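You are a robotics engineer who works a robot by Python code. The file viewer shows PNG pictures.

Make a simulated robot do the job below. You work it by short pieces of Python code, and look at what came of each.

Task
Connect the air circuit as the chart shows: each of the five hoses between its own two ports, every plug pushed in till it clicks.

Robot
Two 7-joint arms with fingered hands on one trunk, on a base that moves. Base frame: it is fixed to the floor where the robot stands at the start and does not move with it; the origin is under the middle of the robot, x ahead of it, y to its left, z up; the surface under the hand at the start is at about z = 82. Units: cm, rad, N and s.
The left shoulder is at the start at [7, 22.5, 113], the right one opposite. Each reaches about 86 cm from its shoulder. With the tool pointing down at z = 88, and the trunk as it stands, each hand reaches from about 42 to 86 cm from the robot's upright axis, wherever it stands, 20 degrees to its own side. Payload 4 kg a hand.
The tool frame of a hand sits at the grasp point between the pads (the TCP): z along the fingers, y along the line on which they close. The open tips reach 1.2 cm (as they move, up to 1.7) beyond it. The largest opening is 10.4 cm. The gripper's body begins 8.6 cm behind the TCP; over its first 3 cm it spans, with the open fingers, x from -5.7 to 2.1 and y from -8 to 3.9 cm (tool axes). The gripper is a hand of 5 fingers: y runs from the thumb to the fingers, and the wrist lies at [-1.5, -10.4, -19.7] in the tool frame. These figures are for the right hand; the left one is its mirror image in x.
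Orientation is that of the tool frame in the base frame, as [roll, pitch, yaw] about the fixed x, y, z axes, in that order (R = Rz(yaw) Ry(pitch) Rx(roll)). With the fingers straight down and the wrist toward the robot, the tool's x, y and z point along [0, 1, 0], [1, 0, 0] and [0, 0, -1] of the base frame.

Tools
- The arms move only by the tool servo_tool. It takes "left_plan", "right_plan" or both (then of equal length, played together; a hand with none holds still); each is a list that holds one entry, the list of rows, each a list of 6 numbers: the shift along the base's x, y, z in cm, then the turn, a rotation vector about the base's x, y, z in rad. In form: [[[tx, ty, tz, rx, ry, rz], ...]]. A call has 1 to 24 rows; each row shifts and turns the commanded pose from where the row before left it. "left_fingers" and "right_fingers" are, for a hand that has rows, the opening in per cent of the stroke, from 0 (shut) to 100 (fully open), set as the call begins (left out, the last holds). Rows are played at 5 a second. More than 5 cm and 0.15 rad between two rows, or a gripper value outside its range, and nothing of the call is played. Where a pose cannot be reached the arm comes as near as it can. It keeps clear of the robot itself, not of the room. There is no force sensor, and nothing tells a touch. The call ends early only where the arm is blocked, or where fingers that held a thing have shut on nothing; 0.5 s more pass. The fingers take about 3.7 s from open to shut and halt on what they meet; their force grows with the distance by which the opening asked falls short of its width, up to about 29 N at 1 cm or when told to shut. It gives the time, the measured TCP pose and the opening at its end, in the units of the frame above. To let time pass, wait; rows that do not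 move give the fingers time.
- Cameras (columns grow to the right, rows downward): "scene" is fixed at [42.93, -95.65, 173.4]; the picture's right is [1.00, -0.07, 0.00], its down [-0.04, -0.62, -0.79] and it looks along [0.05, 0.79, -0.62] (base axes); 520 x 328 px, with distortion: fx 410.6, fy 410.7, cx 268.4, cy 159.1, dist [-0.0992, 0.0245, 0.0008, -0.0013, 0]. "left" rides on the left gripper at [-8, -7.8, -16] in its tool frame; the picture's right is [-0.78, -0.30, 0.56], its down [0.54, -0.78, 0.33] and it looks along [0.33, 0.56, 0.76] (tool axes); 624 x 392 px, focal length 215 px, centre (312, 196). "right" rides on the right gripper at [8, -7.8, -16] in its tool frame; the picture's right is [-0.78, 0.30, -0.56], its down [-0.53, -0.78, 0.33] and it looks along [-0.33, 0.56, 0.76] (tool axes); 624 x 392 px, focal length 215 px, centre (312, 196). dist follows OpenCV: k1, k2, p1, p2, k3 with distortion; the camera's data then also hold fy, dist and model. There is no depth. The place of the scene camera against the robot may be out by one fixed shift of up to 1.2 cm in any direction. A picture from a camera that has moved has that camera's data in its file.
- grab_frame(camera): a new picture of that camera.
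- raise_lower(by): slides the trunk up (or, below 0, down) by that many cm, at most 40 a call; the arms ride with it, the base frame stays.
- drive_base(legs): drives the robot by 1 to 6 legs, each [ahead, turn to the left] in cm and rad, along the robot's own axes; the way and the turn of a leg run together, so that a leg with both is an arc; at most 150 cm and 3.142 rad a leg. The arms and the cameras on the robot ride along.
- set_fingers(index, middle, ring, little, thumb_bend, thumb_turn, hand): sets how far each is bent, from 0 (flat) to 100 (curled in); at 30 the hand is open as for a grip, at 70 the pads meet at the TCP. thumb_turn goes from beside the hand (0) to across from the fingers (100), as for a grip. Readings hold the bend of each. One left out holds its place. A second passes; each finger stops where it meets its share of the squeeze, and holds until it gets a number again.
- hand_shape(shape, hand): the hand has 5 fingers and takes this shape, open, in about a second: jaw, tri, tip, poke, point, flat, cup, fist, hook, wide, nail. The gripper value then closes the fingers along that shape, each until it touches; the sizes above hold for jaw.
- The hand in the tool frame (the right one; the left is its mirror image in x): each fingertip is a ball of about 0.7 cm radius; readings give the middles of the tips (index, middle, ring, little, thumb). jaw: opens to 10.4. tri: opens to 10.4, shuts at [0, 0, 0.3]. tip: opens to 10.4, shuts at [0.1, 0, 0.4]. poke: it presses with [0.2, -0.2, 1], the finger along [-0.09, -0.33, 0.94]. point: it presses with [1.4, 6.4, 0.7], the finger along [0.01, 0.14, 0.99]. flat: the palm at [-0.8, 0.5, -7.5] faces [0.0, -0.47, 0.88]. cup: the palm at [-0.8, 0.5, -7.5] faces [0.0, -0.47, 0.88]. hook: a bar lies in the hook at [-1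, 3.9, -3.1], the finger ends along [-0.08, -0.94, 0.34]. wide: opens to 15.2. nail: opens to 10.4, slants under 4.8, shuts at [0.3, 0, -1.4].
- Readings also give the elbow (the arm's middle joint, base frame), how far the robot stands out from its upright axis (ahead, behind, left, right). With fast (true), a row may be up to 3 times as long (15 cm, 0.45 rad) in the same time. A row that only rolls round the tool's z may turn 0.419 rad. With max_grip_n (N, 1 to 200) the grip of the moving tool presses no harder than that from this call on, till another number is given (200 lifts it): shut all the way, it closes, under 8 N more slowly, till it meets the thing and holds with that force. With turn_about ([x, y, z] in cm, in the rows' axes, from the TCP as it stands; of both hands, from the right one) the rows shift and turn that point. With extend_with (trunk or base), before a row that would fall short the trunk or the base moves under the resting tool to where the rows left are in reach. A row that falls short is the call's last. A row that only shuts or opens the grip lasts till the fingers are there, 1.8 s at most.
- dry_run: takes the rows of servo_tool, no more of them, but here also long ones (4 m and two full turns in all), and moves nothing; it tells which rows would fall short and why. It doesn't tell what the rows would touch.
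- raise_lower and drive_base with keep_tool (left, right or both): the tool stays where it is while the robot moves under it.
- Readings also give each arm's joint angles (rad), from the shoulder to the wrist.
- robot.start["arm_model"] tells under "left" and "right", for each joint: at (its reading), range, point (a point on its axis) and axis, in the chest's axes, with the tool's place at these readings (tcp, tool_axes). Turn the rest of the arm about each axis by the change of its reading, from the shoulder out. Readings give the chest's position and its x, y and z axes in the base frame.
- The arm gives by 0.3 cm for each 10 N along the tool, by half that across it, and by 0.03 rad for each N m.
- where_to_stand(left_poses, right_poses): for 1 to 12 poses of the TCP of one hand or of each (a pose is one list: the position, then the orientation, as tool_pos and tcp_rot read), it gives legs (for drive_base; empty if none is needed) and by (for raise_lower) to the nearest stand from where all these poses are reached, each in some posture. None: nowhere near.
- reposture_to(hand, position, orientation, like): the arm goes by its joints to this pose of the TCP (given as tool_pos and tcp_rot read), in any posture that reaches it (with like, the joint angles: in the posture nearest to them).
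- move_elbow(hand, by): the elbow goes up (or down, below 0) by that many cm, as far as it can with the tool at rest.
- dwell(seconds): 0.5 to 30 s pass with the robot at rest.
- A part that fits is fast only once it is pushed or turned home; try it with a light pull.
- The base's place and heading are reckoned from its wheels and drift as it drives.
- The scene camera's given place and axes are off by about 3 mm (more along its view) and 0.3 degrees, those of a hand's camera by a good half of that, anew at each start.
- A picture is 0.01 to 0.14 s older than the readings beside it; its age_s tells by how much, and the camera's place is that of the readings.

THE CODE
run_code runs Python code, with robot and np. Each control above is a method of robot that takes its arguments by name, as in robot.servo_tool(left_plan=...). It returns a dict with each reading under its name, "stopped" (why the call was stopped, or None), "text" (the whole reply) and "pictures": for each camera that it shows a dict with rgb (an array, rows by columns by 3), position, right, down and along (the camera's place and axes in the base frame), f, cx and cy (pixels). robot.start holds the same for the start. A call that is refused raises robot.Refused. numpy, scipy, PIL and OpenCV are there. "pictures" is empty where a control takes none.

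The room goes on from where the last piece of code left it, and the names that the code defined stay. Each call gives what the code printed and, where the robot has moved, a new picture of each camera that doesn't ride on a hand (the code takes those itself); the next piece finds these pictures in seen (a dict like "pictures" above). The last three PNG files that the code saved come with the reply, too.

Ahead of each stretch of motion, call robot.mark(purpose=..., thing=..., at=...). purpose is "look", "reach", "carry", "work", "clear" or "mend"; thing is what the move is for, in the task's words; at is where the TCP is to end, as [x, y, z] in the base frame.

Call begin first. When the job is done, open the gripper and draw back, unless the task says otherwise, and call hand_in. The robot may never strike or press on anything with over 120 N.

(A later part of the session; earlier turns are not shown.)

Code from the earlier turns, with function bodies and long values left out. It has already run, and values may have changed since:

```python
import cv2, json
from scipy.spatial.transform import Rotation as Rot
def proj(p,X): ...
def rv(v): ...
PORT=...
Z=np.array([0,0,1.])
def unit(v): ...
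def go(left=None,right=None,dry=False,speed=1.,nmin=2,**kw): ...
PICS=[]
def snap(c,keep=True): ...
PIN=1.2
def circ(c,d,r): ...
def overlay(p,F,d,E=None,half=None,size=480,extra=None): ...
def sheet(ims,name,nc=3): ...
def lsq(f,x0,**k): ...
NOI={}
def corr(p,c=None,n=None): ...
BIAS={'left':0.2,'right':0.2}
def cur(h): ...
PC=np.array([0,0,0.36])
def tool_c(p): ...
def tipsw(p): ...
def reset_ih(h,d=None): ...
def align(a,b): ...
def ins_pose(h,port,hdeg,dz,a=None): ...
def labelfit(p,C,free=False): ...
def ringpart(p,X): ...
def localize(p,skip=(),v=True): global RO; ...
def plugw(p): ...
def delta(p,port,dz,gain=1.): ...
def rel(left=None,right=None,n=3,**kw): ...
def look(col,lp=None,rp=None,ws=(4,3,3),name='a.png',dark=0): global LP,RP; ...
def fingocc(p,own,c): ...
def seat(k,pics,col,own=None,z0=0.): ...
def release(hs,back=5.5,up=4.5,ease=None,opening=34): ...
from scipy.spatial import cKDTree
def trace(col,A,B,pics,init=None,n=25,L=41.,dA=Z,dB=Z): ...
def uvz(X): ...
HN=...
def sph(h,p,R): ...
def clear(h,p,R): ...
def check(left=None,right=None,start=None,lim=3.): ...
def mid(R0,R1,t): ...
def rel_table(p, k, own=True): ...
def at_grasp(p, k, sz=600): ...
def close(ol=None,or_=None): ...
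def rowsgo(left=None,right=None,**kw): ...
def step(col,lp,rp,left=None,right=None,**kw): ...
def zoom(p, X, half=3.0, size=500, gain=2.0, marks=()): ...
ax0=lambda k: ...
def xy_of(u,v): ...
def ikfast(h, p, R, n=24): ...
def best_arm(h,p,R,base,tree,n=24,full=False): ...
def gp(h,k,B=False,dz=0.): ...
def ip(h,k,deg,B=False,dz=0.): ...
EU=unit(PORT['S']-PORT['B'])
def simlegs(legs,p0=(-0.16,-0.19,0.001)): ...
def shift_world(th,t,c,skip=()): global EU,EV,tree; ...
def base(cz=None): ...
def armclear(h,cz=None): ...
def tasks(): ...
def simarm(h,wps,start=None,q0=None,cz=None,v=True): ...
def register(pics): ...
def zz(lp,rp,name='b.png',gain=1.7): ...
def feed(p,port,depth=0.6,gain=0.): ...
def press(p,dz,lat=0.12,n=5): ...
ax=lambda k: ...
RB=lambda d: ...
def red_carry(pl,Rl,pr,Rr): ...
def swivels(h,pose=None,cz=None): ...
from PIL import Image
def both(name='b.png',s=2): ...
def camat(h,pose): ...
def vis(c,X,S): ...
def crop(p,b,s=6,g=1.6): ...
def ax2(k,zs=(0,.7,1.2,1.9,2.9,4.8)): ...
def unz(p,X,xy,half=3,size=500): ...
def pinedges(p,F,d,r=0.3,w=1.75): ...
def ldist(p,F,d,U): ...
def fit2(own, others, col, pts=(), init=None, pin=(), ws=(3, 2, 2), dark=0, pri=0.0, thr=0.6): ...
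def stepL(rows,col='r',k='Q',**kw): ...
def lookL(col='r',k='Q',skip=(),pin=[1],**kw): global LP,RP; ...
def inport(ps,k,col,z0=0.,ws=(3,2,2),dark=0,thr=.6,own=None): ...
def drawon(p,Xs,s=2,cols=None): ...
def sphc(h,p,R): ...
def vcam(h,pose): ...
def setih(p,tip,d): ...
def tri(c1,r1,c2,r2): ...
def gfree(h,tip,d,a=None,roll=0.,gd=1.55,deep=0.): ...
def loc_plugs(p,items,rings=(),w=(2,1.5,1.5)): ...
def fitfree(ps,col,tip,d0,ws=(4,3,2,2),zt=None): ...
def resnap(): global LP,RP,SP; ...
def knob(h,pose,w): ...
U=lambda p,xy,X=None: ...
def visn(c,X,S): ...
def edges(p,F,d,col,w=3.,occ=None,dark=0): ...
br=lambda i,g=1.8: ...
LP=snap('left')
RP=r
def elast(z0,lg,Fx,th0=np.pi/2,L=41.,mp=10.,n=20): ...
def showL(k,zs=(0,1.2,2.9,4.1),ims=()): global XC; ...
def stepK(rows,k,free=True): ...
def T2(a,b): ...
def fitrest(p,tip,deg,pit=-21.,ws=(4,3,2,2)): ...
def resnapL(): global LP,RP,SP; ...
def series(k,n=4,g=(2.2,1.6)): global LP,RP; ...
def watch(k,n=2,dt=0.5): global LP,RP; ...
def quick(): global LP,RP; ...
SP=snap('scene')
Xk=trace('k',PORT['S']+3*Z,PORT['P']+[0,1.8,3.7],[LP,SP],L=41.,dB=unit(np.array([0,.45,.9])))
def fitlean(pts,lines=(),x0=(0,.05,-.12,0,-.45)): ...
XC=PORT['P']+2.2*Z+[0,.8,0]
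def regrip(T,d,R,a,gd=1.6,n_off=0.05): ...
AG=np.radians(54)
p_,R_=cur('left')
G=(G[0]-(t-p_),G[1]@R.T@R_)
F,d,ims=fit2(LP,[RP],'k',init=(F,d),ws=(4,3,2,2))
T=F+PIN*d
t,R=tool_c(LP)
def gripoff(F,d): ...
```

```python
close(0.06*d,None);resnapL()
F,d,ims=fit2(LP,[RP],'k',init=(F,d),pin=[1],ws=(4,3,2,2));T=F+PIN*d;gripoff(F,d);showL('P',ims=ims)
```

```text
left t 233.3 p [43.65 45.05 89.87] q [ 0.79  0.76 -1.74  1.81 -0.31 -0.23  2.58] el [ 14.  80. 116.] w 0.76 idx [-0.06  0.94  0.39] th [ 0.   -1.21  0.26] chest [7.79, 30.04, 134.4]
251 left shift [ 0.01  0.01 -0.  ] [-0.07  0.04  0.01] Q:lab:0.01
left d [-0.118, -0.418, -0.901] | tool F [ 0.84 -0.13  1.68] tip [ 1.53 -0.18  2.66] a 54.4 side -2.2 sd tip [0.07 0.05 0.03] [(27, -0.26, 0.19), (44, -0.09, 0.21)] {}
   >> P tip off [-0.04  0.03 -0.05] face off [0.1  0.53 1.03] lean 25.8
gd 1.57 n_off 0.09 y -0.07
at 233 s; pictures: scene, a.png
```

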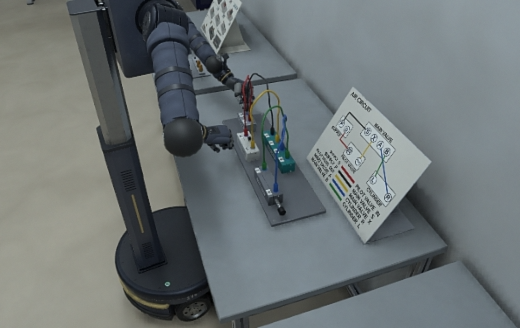

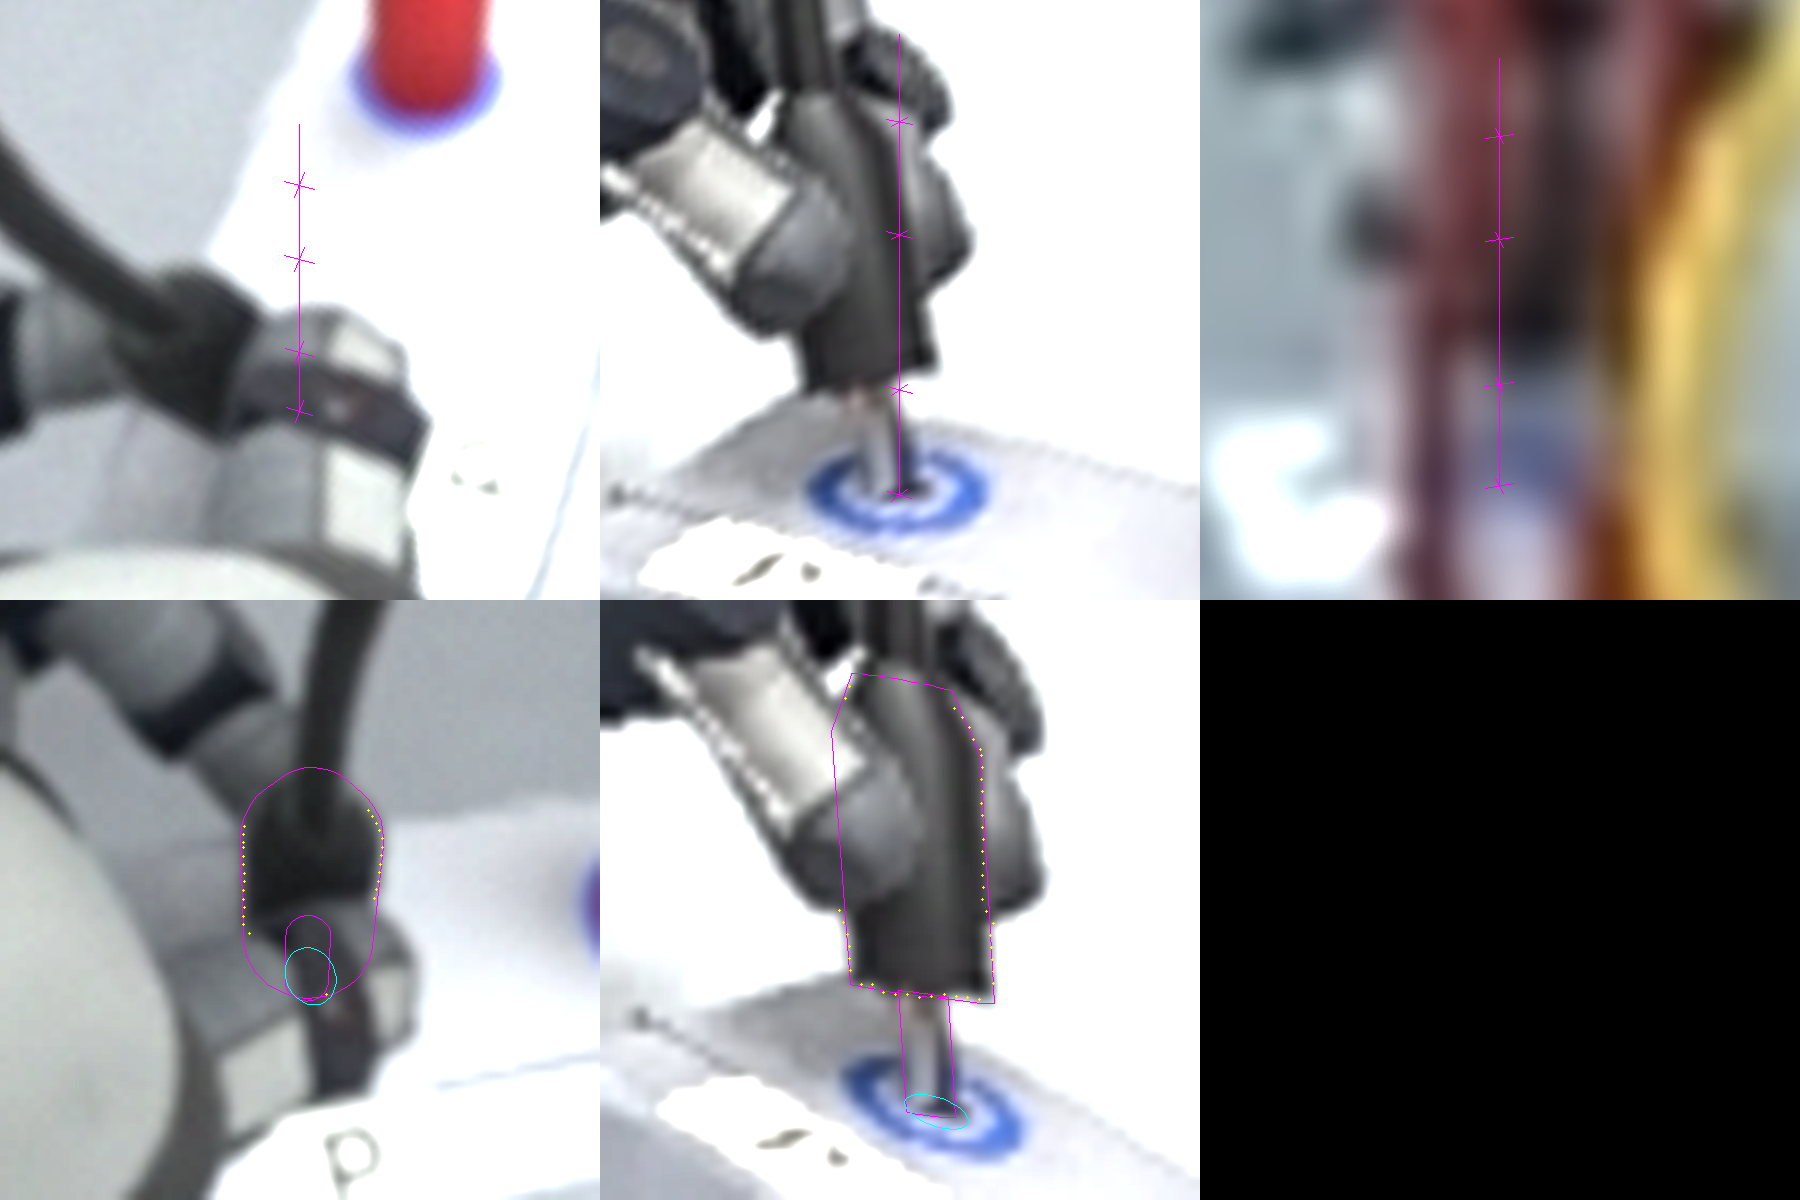

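```python
x=delta(LP,'P',0.25,1.0);p_,R_=cur('left');UP=(p_+x[:3],rv(x[3:])@R_);t,R=tool_c(LP)
MID=(p_+(PORT['P']+.2*Z+rv(x[3:]/2)@(t-T)-t),rv(x[3:]/2)@R_)
check([MID,UP],None,lim=4);simarm('left',[MID,UP])
go([MID,UP],None,nmin=7);resnapL()
F,d,ims=fit2(LP,[RP],'k',pin=[1],ws=(4,3,2,2));T=F+PIN*d;gripoff(F,d);showL('P',ims=ims)
```

```text
clear: left box 1.4 itip @0.00
left arm-hose 20.7 @1.00 el [ 18.  79. 118.] | end el [ 18.  79. 118.] q [ 0.97  0.65 -1.95  2.01 -0.23 -0.8   2.3 ] | min elbow z 117 margin 0.42 err 0.000
left err [ 0.11 -0.01  0.01] [-0.006, -0.005, 0.003]
left t 235.2 p [43.45 43.78 90.61] q [ 0.95  0.64 -1.94  2.01 -0.25 -0.81  2.3 ] el [ 19.  79. 118.] w 0.75 idx [-0.06  0.94  0.39] th [ 0.   -1.21  0.26] chest [7.74, 30.07, 134.52]
254 left shift [ 0.01 -0.11 -0.08] [ 0.49 -0.12 -0.62] P:lab:0.06 Q:lab:0.04 S:lab:0.03 X:lab:0.03 A:lab:0.03
left d [0.026, 0.0, -1.0] | tool F [ 0.78 -0.18  1.55] tip [ 1.48 -0.2   2.52] a 54.5 side -0.9 sd tip [0.07 0.06 0.03] [(24, -0.23, 0.06), (44, -0.16, 0.21)] {1: (6, np.float64(-0.08))}
   >> P tip off [ 0.07 -0.1   0.31] face off [ 0.04 -0.1   1.51] lean 1.5
gd 1.42 n_off 0.05 y -0.15
at 235 s; pictures: scene, a.png
```

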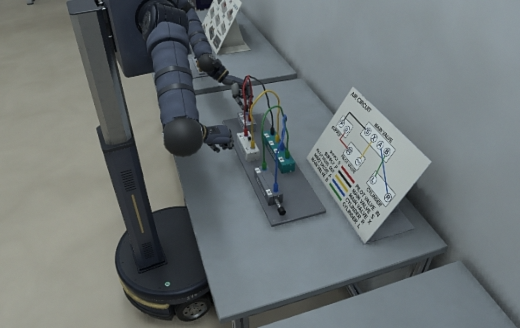

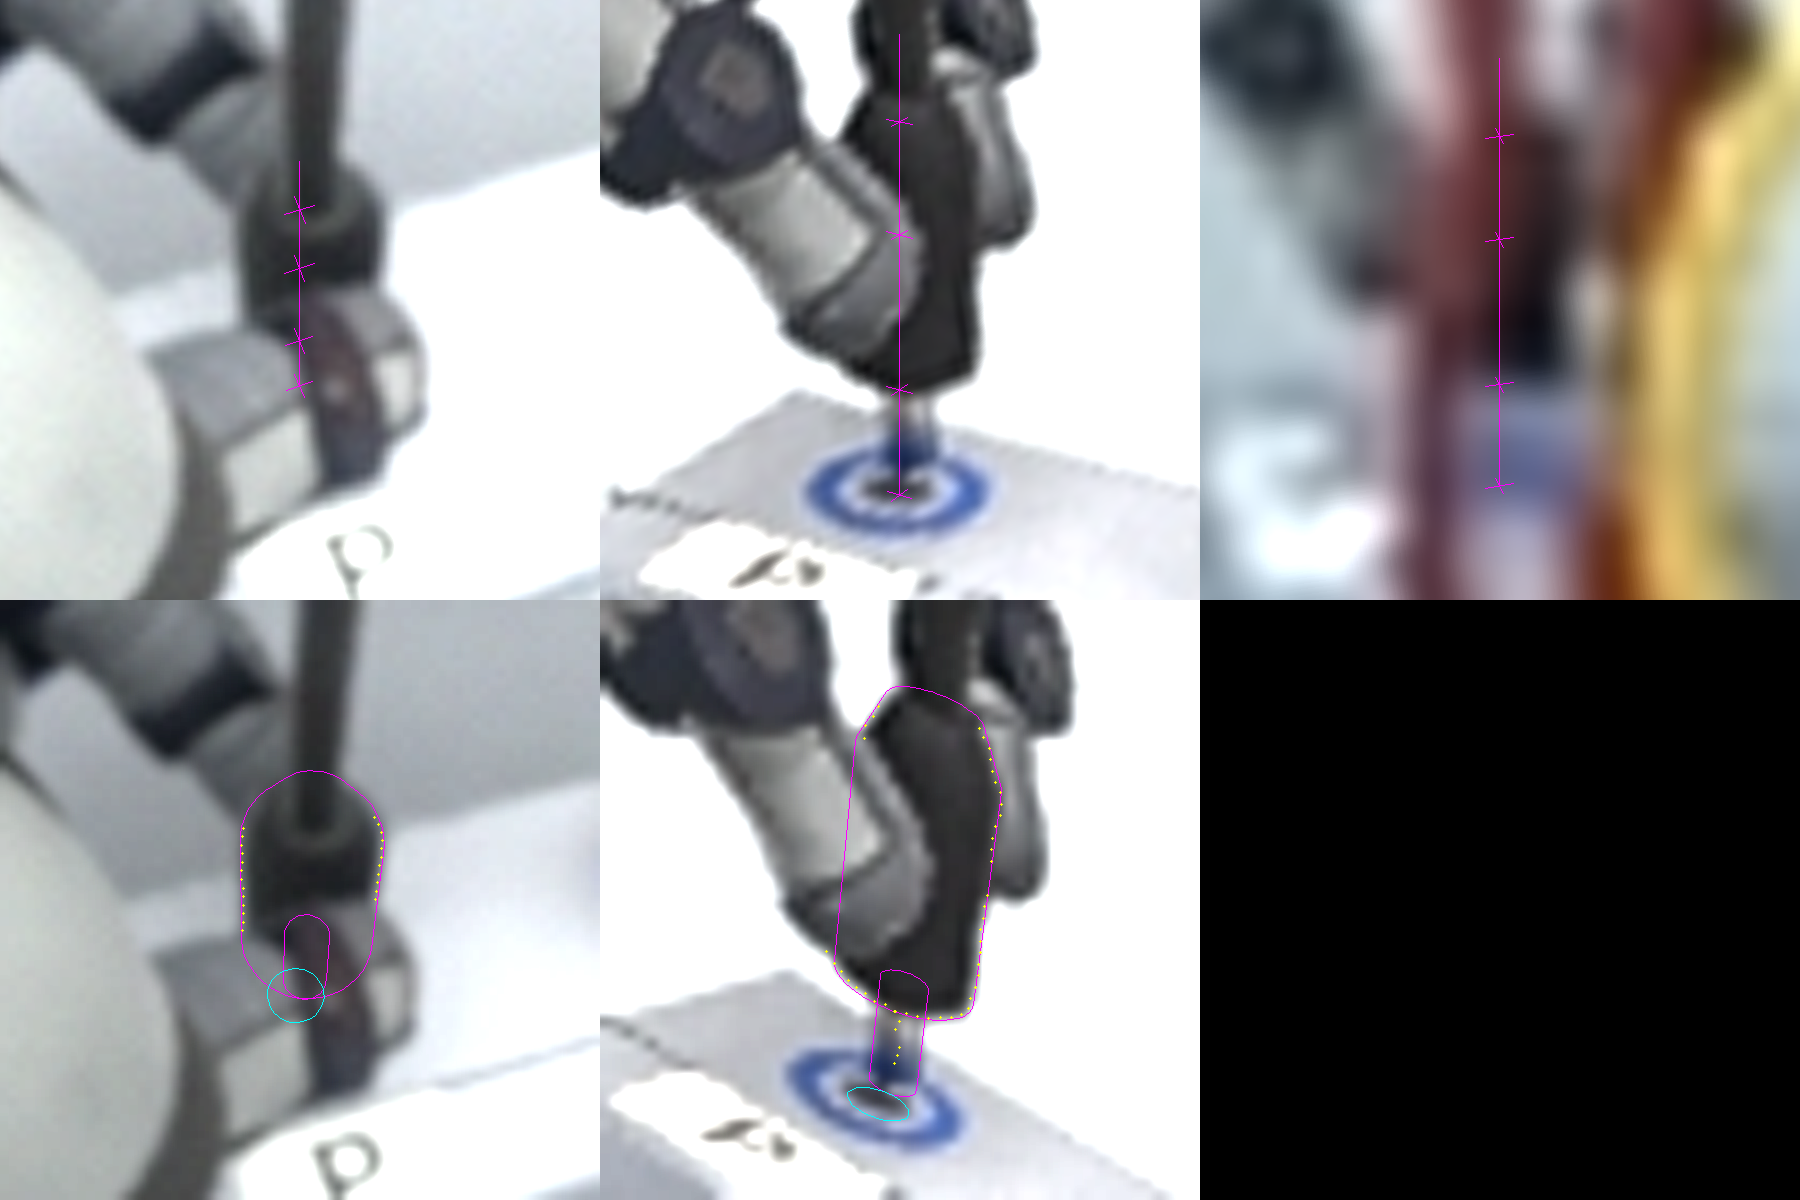

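```python
robot.mark(purpose='work',thing='black plug, push into supply P',at=[float(x) for x in cur('left')[0]-1.5*Z])
rows=feed(LP,'P',.5,0.);rows[0][:2]+=[-.02,.02];stepK(rows,'P');gripoff(*plugw(LP))
```

```text
left t 237.1 p [43.38 43.77 89.88] q [ 0.93  0.64 -1.94  1.99 -0.27 -0.8   2.31] el [ 18.  79. 117.] w 0.76 idx [-0.06  0.94  0.39] th [ 0.   -1.21  0.26] chest [7.7, 30.08, 134.52]
257 left shift [-0.04 -0.07 -0.03] [ 0.35 -0.4  -0.43] Q:lab:0.04 S:lab:0.03 X:lab:0.02 A:lab:0.01 B:lab:0.04
cmd [-0.09  0.12 -0.81] moved [-0.11  0.02 -0.66]
rigid face [-0.06 -0.08  0.84]
left d [0.037, 0.021, -0.999] | tool F [ 0.8  -0.15  1.52] tip [ 1.51 -0.16  2.48] a 53.5 side -0.1 sd tip [0.1  0.08 0.04] [(25, -0.22, 0.17), (43, -0.13, 0.22)] {}
   >> P tip off [-0.   -0.02 -0.34] face off [-0.05 -0.04  0.86] lean 2.4
gd 1.40 n_off 0.05 y -0.15
at 237 s; pictures: scene, a.png
```

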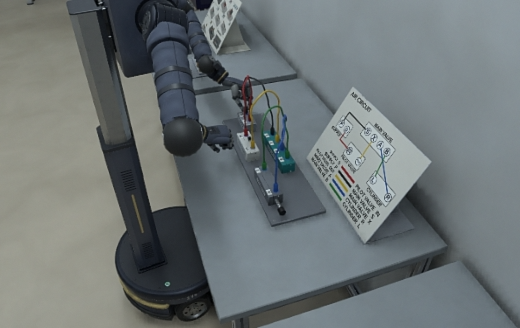

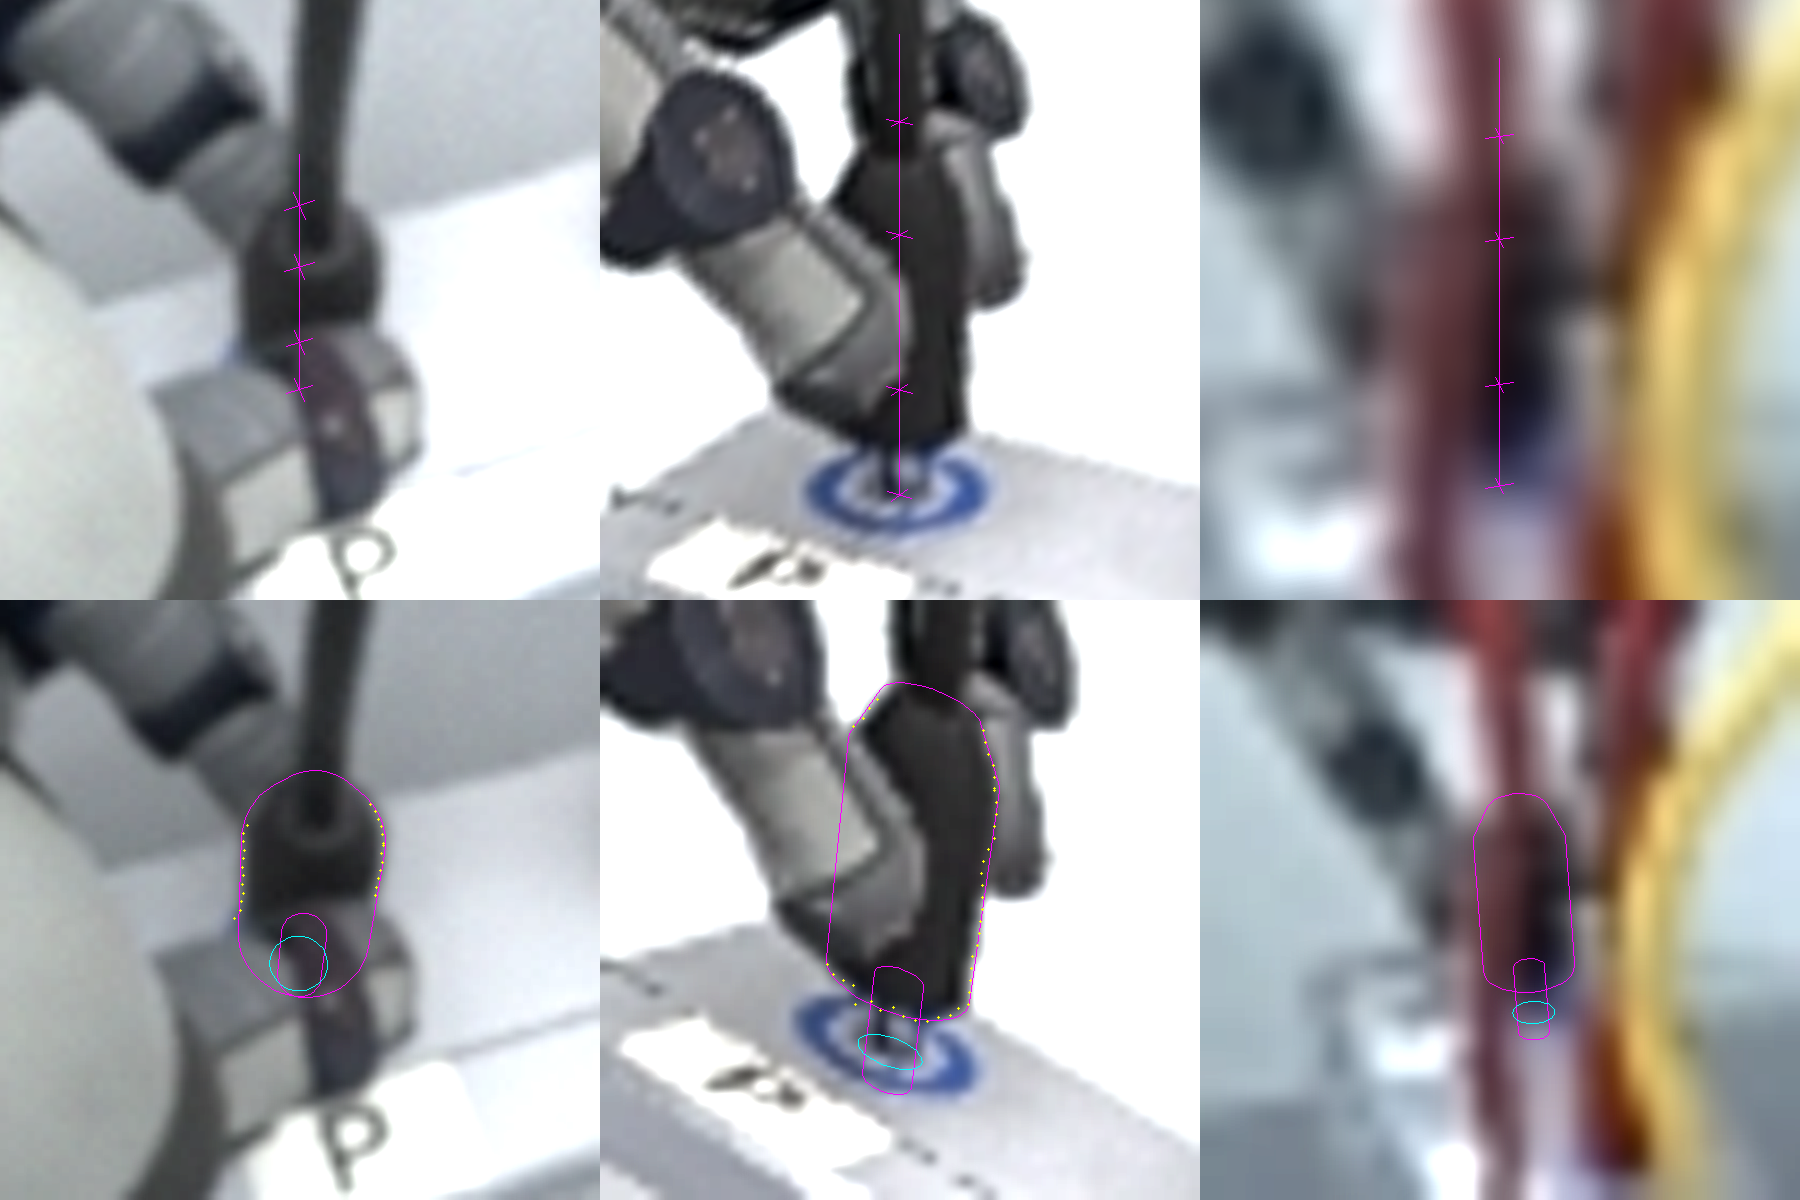

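```python
rows=press(LP,1.42);rows[0]=rows[0]+np.array([.05,.04,0]);rows[1]=rows[1]+np.array([.04,.03,0]);stepK(rows,'P',False)
```

```text
left t 238.3 p [43.47 43.78 88.93] q [ 0.91  0.64 -1.93  1.96 -0.29 -0.78  2.31] el [ 18.  78. 117.] w 0.76 idx [-0.06  1.11  0.44] th [-0.13 -1.23  0.22] chest [7.63, 30.01, 134.59]
260 left shift [-0.1   0.05 -0.02] [ 0.29 -0.05  0.03] P:lab:0.05 Q:lab:0.04 S:lab:0.02 X:lab:0.02 A:lab:0.02 B:lab:0.04
cmd [-0.01  0.13 -1.42] moved [ 0.03  0.13 -0.94]
rigid face [-0.02  0.1  -0.08]
P k face z -0.23 +- 0.03 tilt [ 1.3 -0.3] xy [-0.01  0.  ] [17, 39]
at 238 s; pictures: scene, a.png
```

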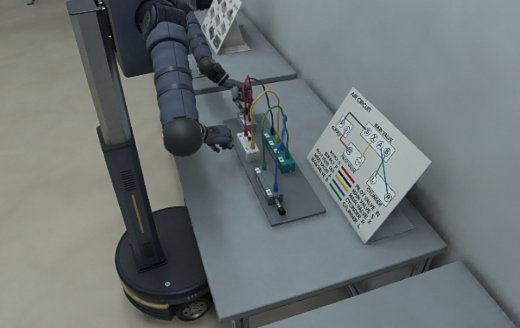

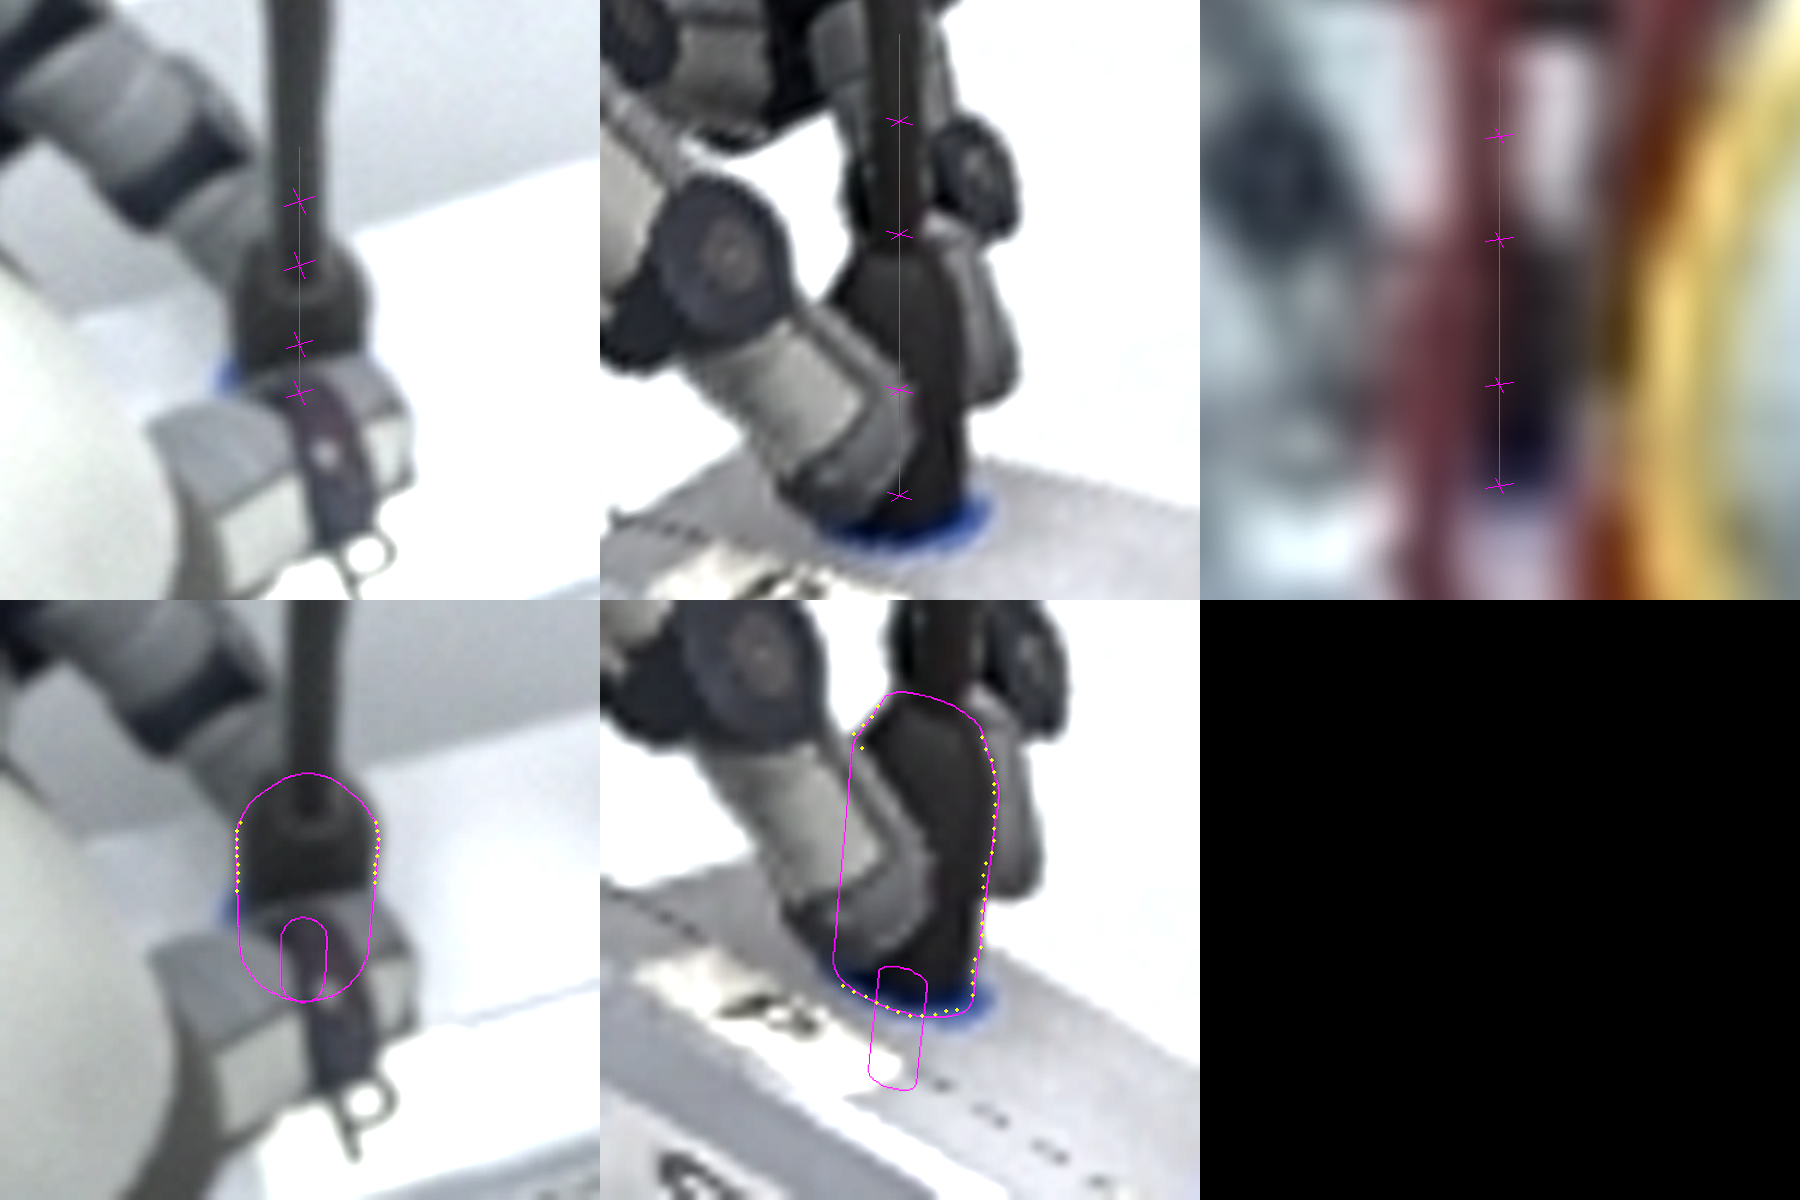

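```python
ALLP=('P','Q','IN','S','X','A','B','OUT','L','R');REF=PICS[171]
def regref(p,boxes=((120,100,190,140),(255,150,330,195),(470,110,590,190))):
    # the right hand has not moved since REF: carry its registration over by the image shift
    sh=[]
    for b in boxes:
        A,B=[cv2.cvtColor(x['rgb'],cv2.COLOR_RGB2GRAY).astype(np.float32)[b[1]:b[3],b[0]:b[2]] for x in (REF,p)]
        sh.append(cv2.findTransformECC(A,B,np.eye(2,3,dtype=np.float32),cv2.MOTION_TRANSLATION)[1][:,2])
    sh=np.median(sh,axis=0);X=np.array([PORT[k]+z*Z for k in ('P','Q','IN','S','X') for z in (0,4)]);uv=proj(corr(REF),X)+sh
    NOI[p['id']]=lsq(lambda n:np.r_[(proj(corr(p,None,n),X)-uv).ravel(),n[:3]*.1,n[3:]*5],np.zeros(6)).x;print('image shift',sh);return p
regref(RP);inport([LP,RP],'P','k',own=LP);z0=zoom(RP,PORT['P']+1.8*Z,3,size=600,gain=1.8,marks=ax('P'))
t0=tool_c(LP)[0];rowsgo(press(LP,-1.12,n=3),None);LP=localize(snap('left'),skip=ALLP);RP=regref(snap('right'));print('moved',tool_c(LP)[0]-t0)
inport([LP,RP],'P','k',own=LP);sheet([z0,zoom(RP,PORT['P']+1.8*Z,3,size=600,gain=1.8,marks=ax('P')),zoom(LP,PORT['P']+1.8*Z,3,size=600,gain=2,marks=ax('P'))],'a.png',3)
```

```text
image shift [ 0.2  -0.34]
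P k face z -0.09 +- 0.03 tilt [ 0.9 -0.4] xy [ 0. -0.] [18, 40]
left t 239.2 p [43.32 43.74 89.07] q [ 0.93  0.64 -1.95  1.97 -0.27 -0.8   2.31] el [ 18.  79. 117.] w 0.73 idx [-0.06  1.11  0.44] th [ 0.04 -1.18  0.28] chest [7.84, 30.04, 134.44]
263 left shift [-0.    0.06  0.  ] [ 0.02  0.   -0.49] Q:lab:0.05 S:lab:0.02 X:lab:0.02 A:lab:0.03
image shift [-0.34 -0.01]
moved [-0.04 -0.03  0.16]
P k face z -0.03 +- 0.03 tilt [ 3.8 -0.7] xy [-0.02  0.02] [21, 39]
at 239 s; pictures: scene, a.png
```

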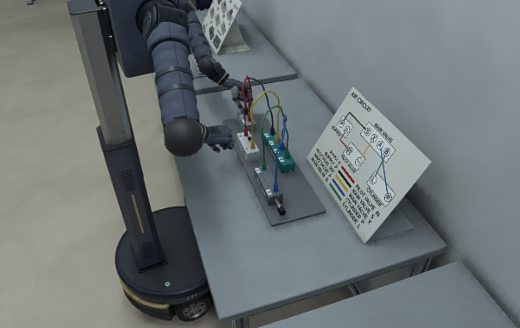

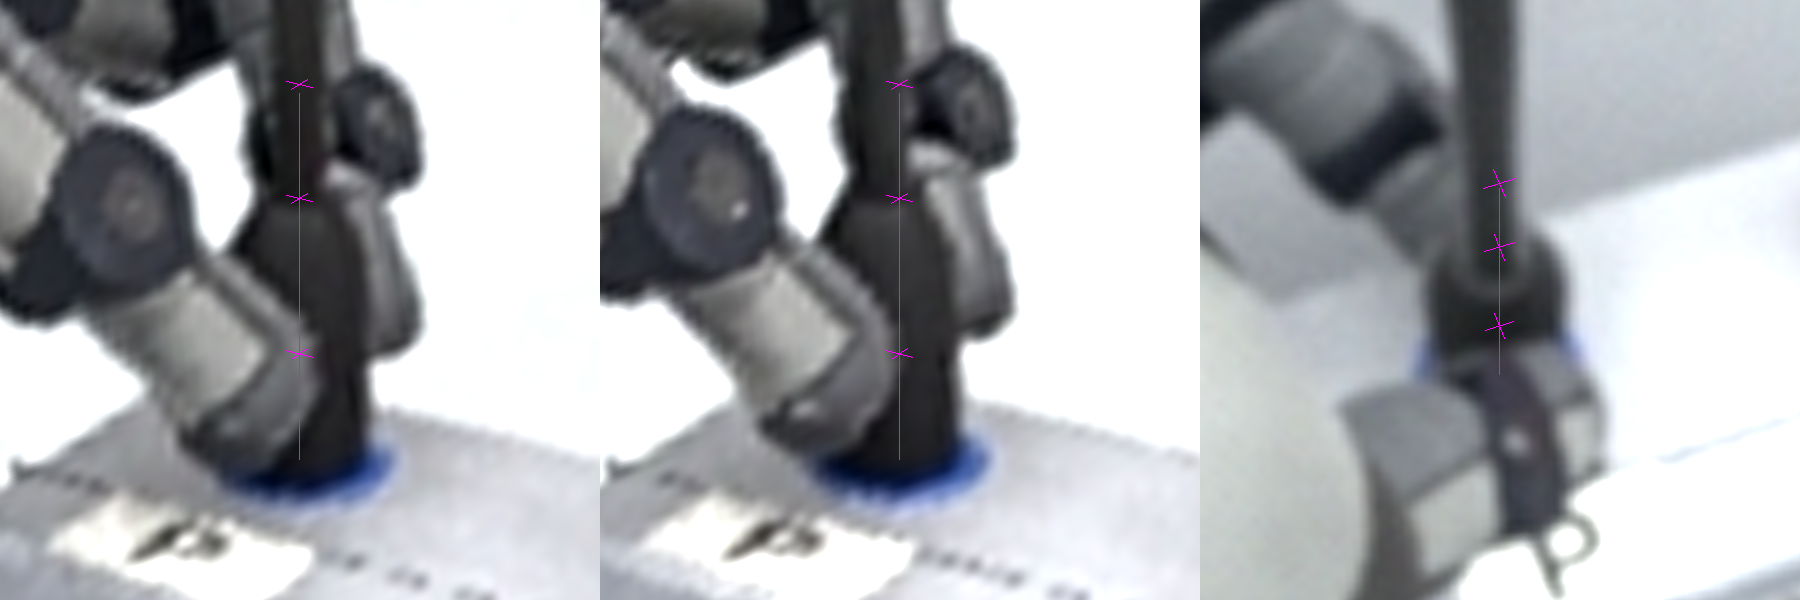

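```python
pl,Rl=cur('left');pr,Rr=cur('right');EL=(pl+[-5,12,8],Rl);ER=(pr+[-6,-6,6],Rr)
check([EL],[ER],lim=4);simarm('left',[EL]);simarm('right',[ER]);go([EL],[ER],dry=True)
robot.mark(purpose='clear',thing='black plug in supply P; both hands away from the circuit',at=[float(x) for x in EL[0]])
release(['left'],back=4,up=4,ease={'left':-0.28},opening=36)
L1=localize(snap('left'),skip=ALLP);R1=regref(snap('right'))
go([EL],[ER],nmin=6,left_fingers=60,right_fingers=60)
LP=localize(snap('left'),skip=ALLP);RP=localize(snap('right'),skip=ALLP);s_=snap('scene');NOI[s_['id']]=NOI[SP['id']];SP=s_;both()
```

```text
clear: left box 0.5 ttip @0.00; right box 3.2 idip @0.00
left arm-hose 20.4 @0.00 el [ 18.  78. 117.] | end el [  7.  85. 127.] q [ 1.17  1.12 -2.03  2.24 -0.18 -0.53  2.21] | min elbow z 117 margin 0.28 err 0.000
right arm-hose 24.1 @0.00 el [ 29. -17. 119.] | end el [ 30. -19. 126.] q [-0.62  1.32 -1.21  2.42 -1.33 -1.16  2.18] | min elbow z 119 margin 0.09 err 0.000
6 every row is in reach
left fingertips at the last pose, as now bent (base frame): [[39.6, 55.7, 97.2], [36.9, 59.5, 101.7], [36.1, 61.1, 101.2], [35.6, 62.4, 101.0], [37.3, 55.2, 97.1]]
right fingertips at the last pose, as now bent (base frame): [[30.9, 15.8, 94.1], [28.4, 12.6, 98.2], [28.7, 10.9, 98.4], [29.0, 9.5, 98.8], [27.2, 14.3, 93.2]]
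left t 241.5 p [42.1  47.7  93.05] q [ 1.02  0.79 -1.97  2.11 -0.22 -0.76  2.28] el [ 16.  82. 121.] w 3.69 idx [0.08 2.59 0.33] th [ 0.01 -2.59  0.34] chest [7.75, 30.05, 134.54]
265 left shift [-0.08 -0.12 -0.03] [ 0.48 -0.73 -0.33] P:lab:0.03 Q:lab:0.02 S:lab:0.03 X:lab:0.03 A:lab:0.05
image shift [ 0.19 -0.18]
left err [ 0.04 -0.13  0.18] [-0.0, -0.004, -0.004]
left t 243.0 p [38.36 55.62 97.25] q [ 1.15  1.12 -2.02  2.25 -0.18 -0.55  2.2 ] el [  7.  86. 127.] w 6.34 idx [0.07 3.74 0.43] th [-0.04 -4.02  0.34] chest [7.62, 30.13, 134.41]
right err [-0.05 -0.26  0.  ] [0.003, -0.002, 0.002]
right t 243.0 p [29.1  14.83 93.88] q [-0.65  1.34 -1.2   2.41 -1.35 -1.17  2.2 ] el [ 30. -19. 126.] w 6.15 idx [0.02 3.81 0.38] th [ 0.02 -3.95  0.3 ] chest [7.62, 30.13, 134.41]
267 left shift [-0.09 -0.   -0.08] [0.68 0.46 0.21] P:lab:0.06 Q:lab:0.07 S:lab:0.11
268 right shift [ 0.06 -0.   -0.  ] [-0.05 -0.44 -0.12] P:lab:0.07 S:lab:0.07
at 243 s; pictures: scene, b.png
```

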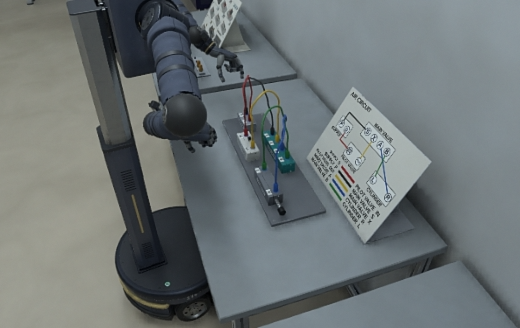

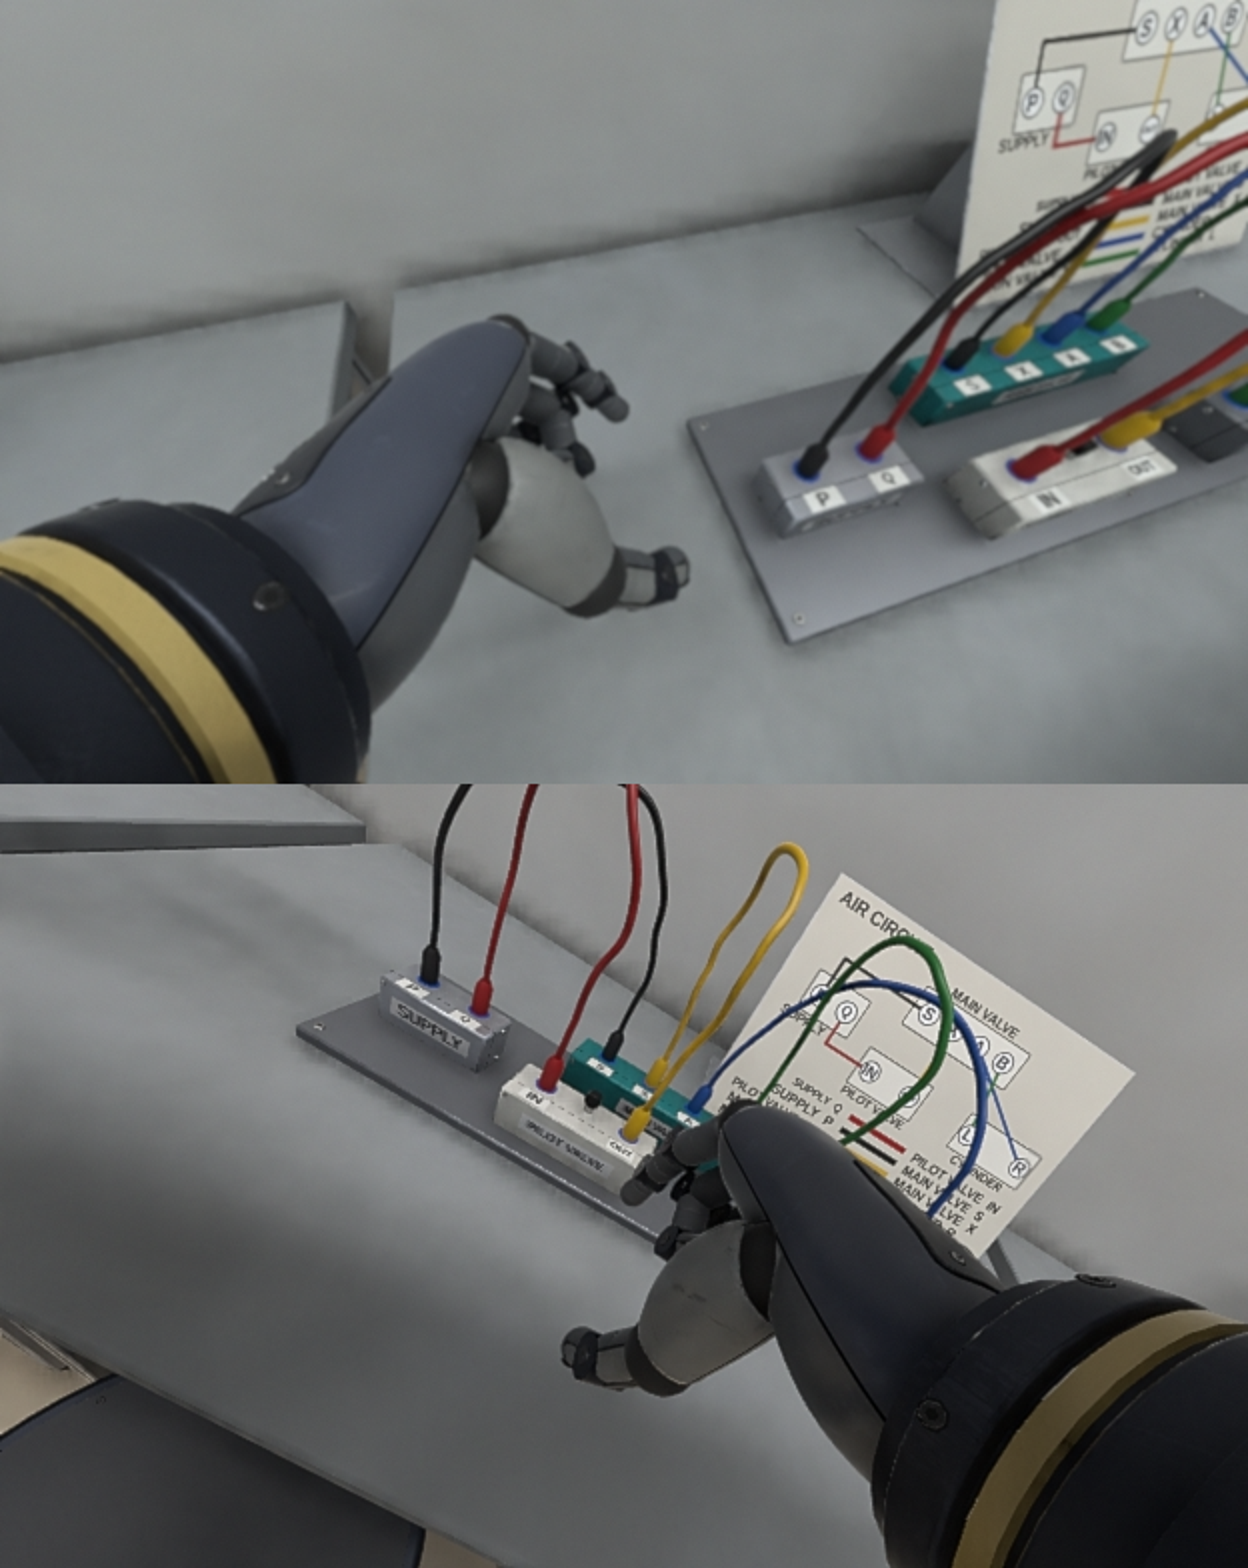

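```python
BIAS.update(left=-.05,right=0.);ims=[]
for k,c,ps in [('P','k',[R1,L1]),('S','k',[R1,L1]),('Q','r',[R1,L1]),('IN','r',[R1,L1]),('X','y',[R1,L1]),('OUT','y',[RP,L1]),('A','b',[L1,RP]),('B','g',[L1,LP]),('L','g',[L1,PICS[188]]),('R','b',[PICS[188],PICS[168]])]:
    inport(ps,k,c);ims.append(zoom(ps[0],PORT[k]+1.5*Z,2.6,size=330,gain=1.5,marks=ax(k)))
ims+=[zoom(SP,PORT[k]+1.5*Z,2.6,size=330,gain=1.5,marks=ax(k)) for k in ('L','R')]
sheet(ims,'a.png',6)
im=Image.new('RGB',(1700,900));im.paste(crop(PICS[30] if False else REF,(390,20,624,260),s=3,g=1.2),(0,0));im.paste(crop(SP,(215,60,440,250),s=4,g=1.2),(750,0));im.save('b.png')
KN=(PORT['IN']+PORT['OUT'])/2+Z
sheet([zoom(p,KN,2.5,size=400,gain=1.3,marks=[[KN-Z,KN+Z],[KN-.5*EU,KN+.5*EU]]) for p in (PICS[108],PICS[129],R1,RP)],'c.png',4)
```

```text
P k face z -0.02 +- 0.03 tilt [ 0.9 -1.2] xy [-0.01  0.02] [60, 19]
S k face z 0.02 +- 0.03 tilt [ 1.1 -1.2] xy [0.02 0.  ] [48, 54]
Q r face z -0.05 +- 0.03 tilt [-0.6 -0.7] xy [0.   0.03] [56, 39]
IN r face z -0.09 +- 0.03 tilt [0.5 2. ] xy [-0.02  0.01] [56, 48]
X y face z 0.16 +- 0.03 tilt [ 1.3 -1.3] xy [0.03 0.01] [49, 55]
OUT y face z -0.17 +- 0.06 tilt [0.3 1. ] xy [ 0.03 -0.  ] [30, 37]
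A b face z -0.06 +- 0.08 tilt [1.  0.8] xy [ 0. -0.] [34, 31]
B g face z -0.01 +- 0.11 tilt [ 1.8 -1.4] xy [0.01 0.01] [44, 37]
L g face z 0.02 +- 0.11 tilt [ 1.  -1.9] xy [-0.02  0.01] [11, 37]
R b face z -0.06 +- 0.05 tilt [ 0.1 -0.7] xy [-0.01 -0.01] [39, 30]
at 243 s; pictures: a.png, b.png, c.png
```

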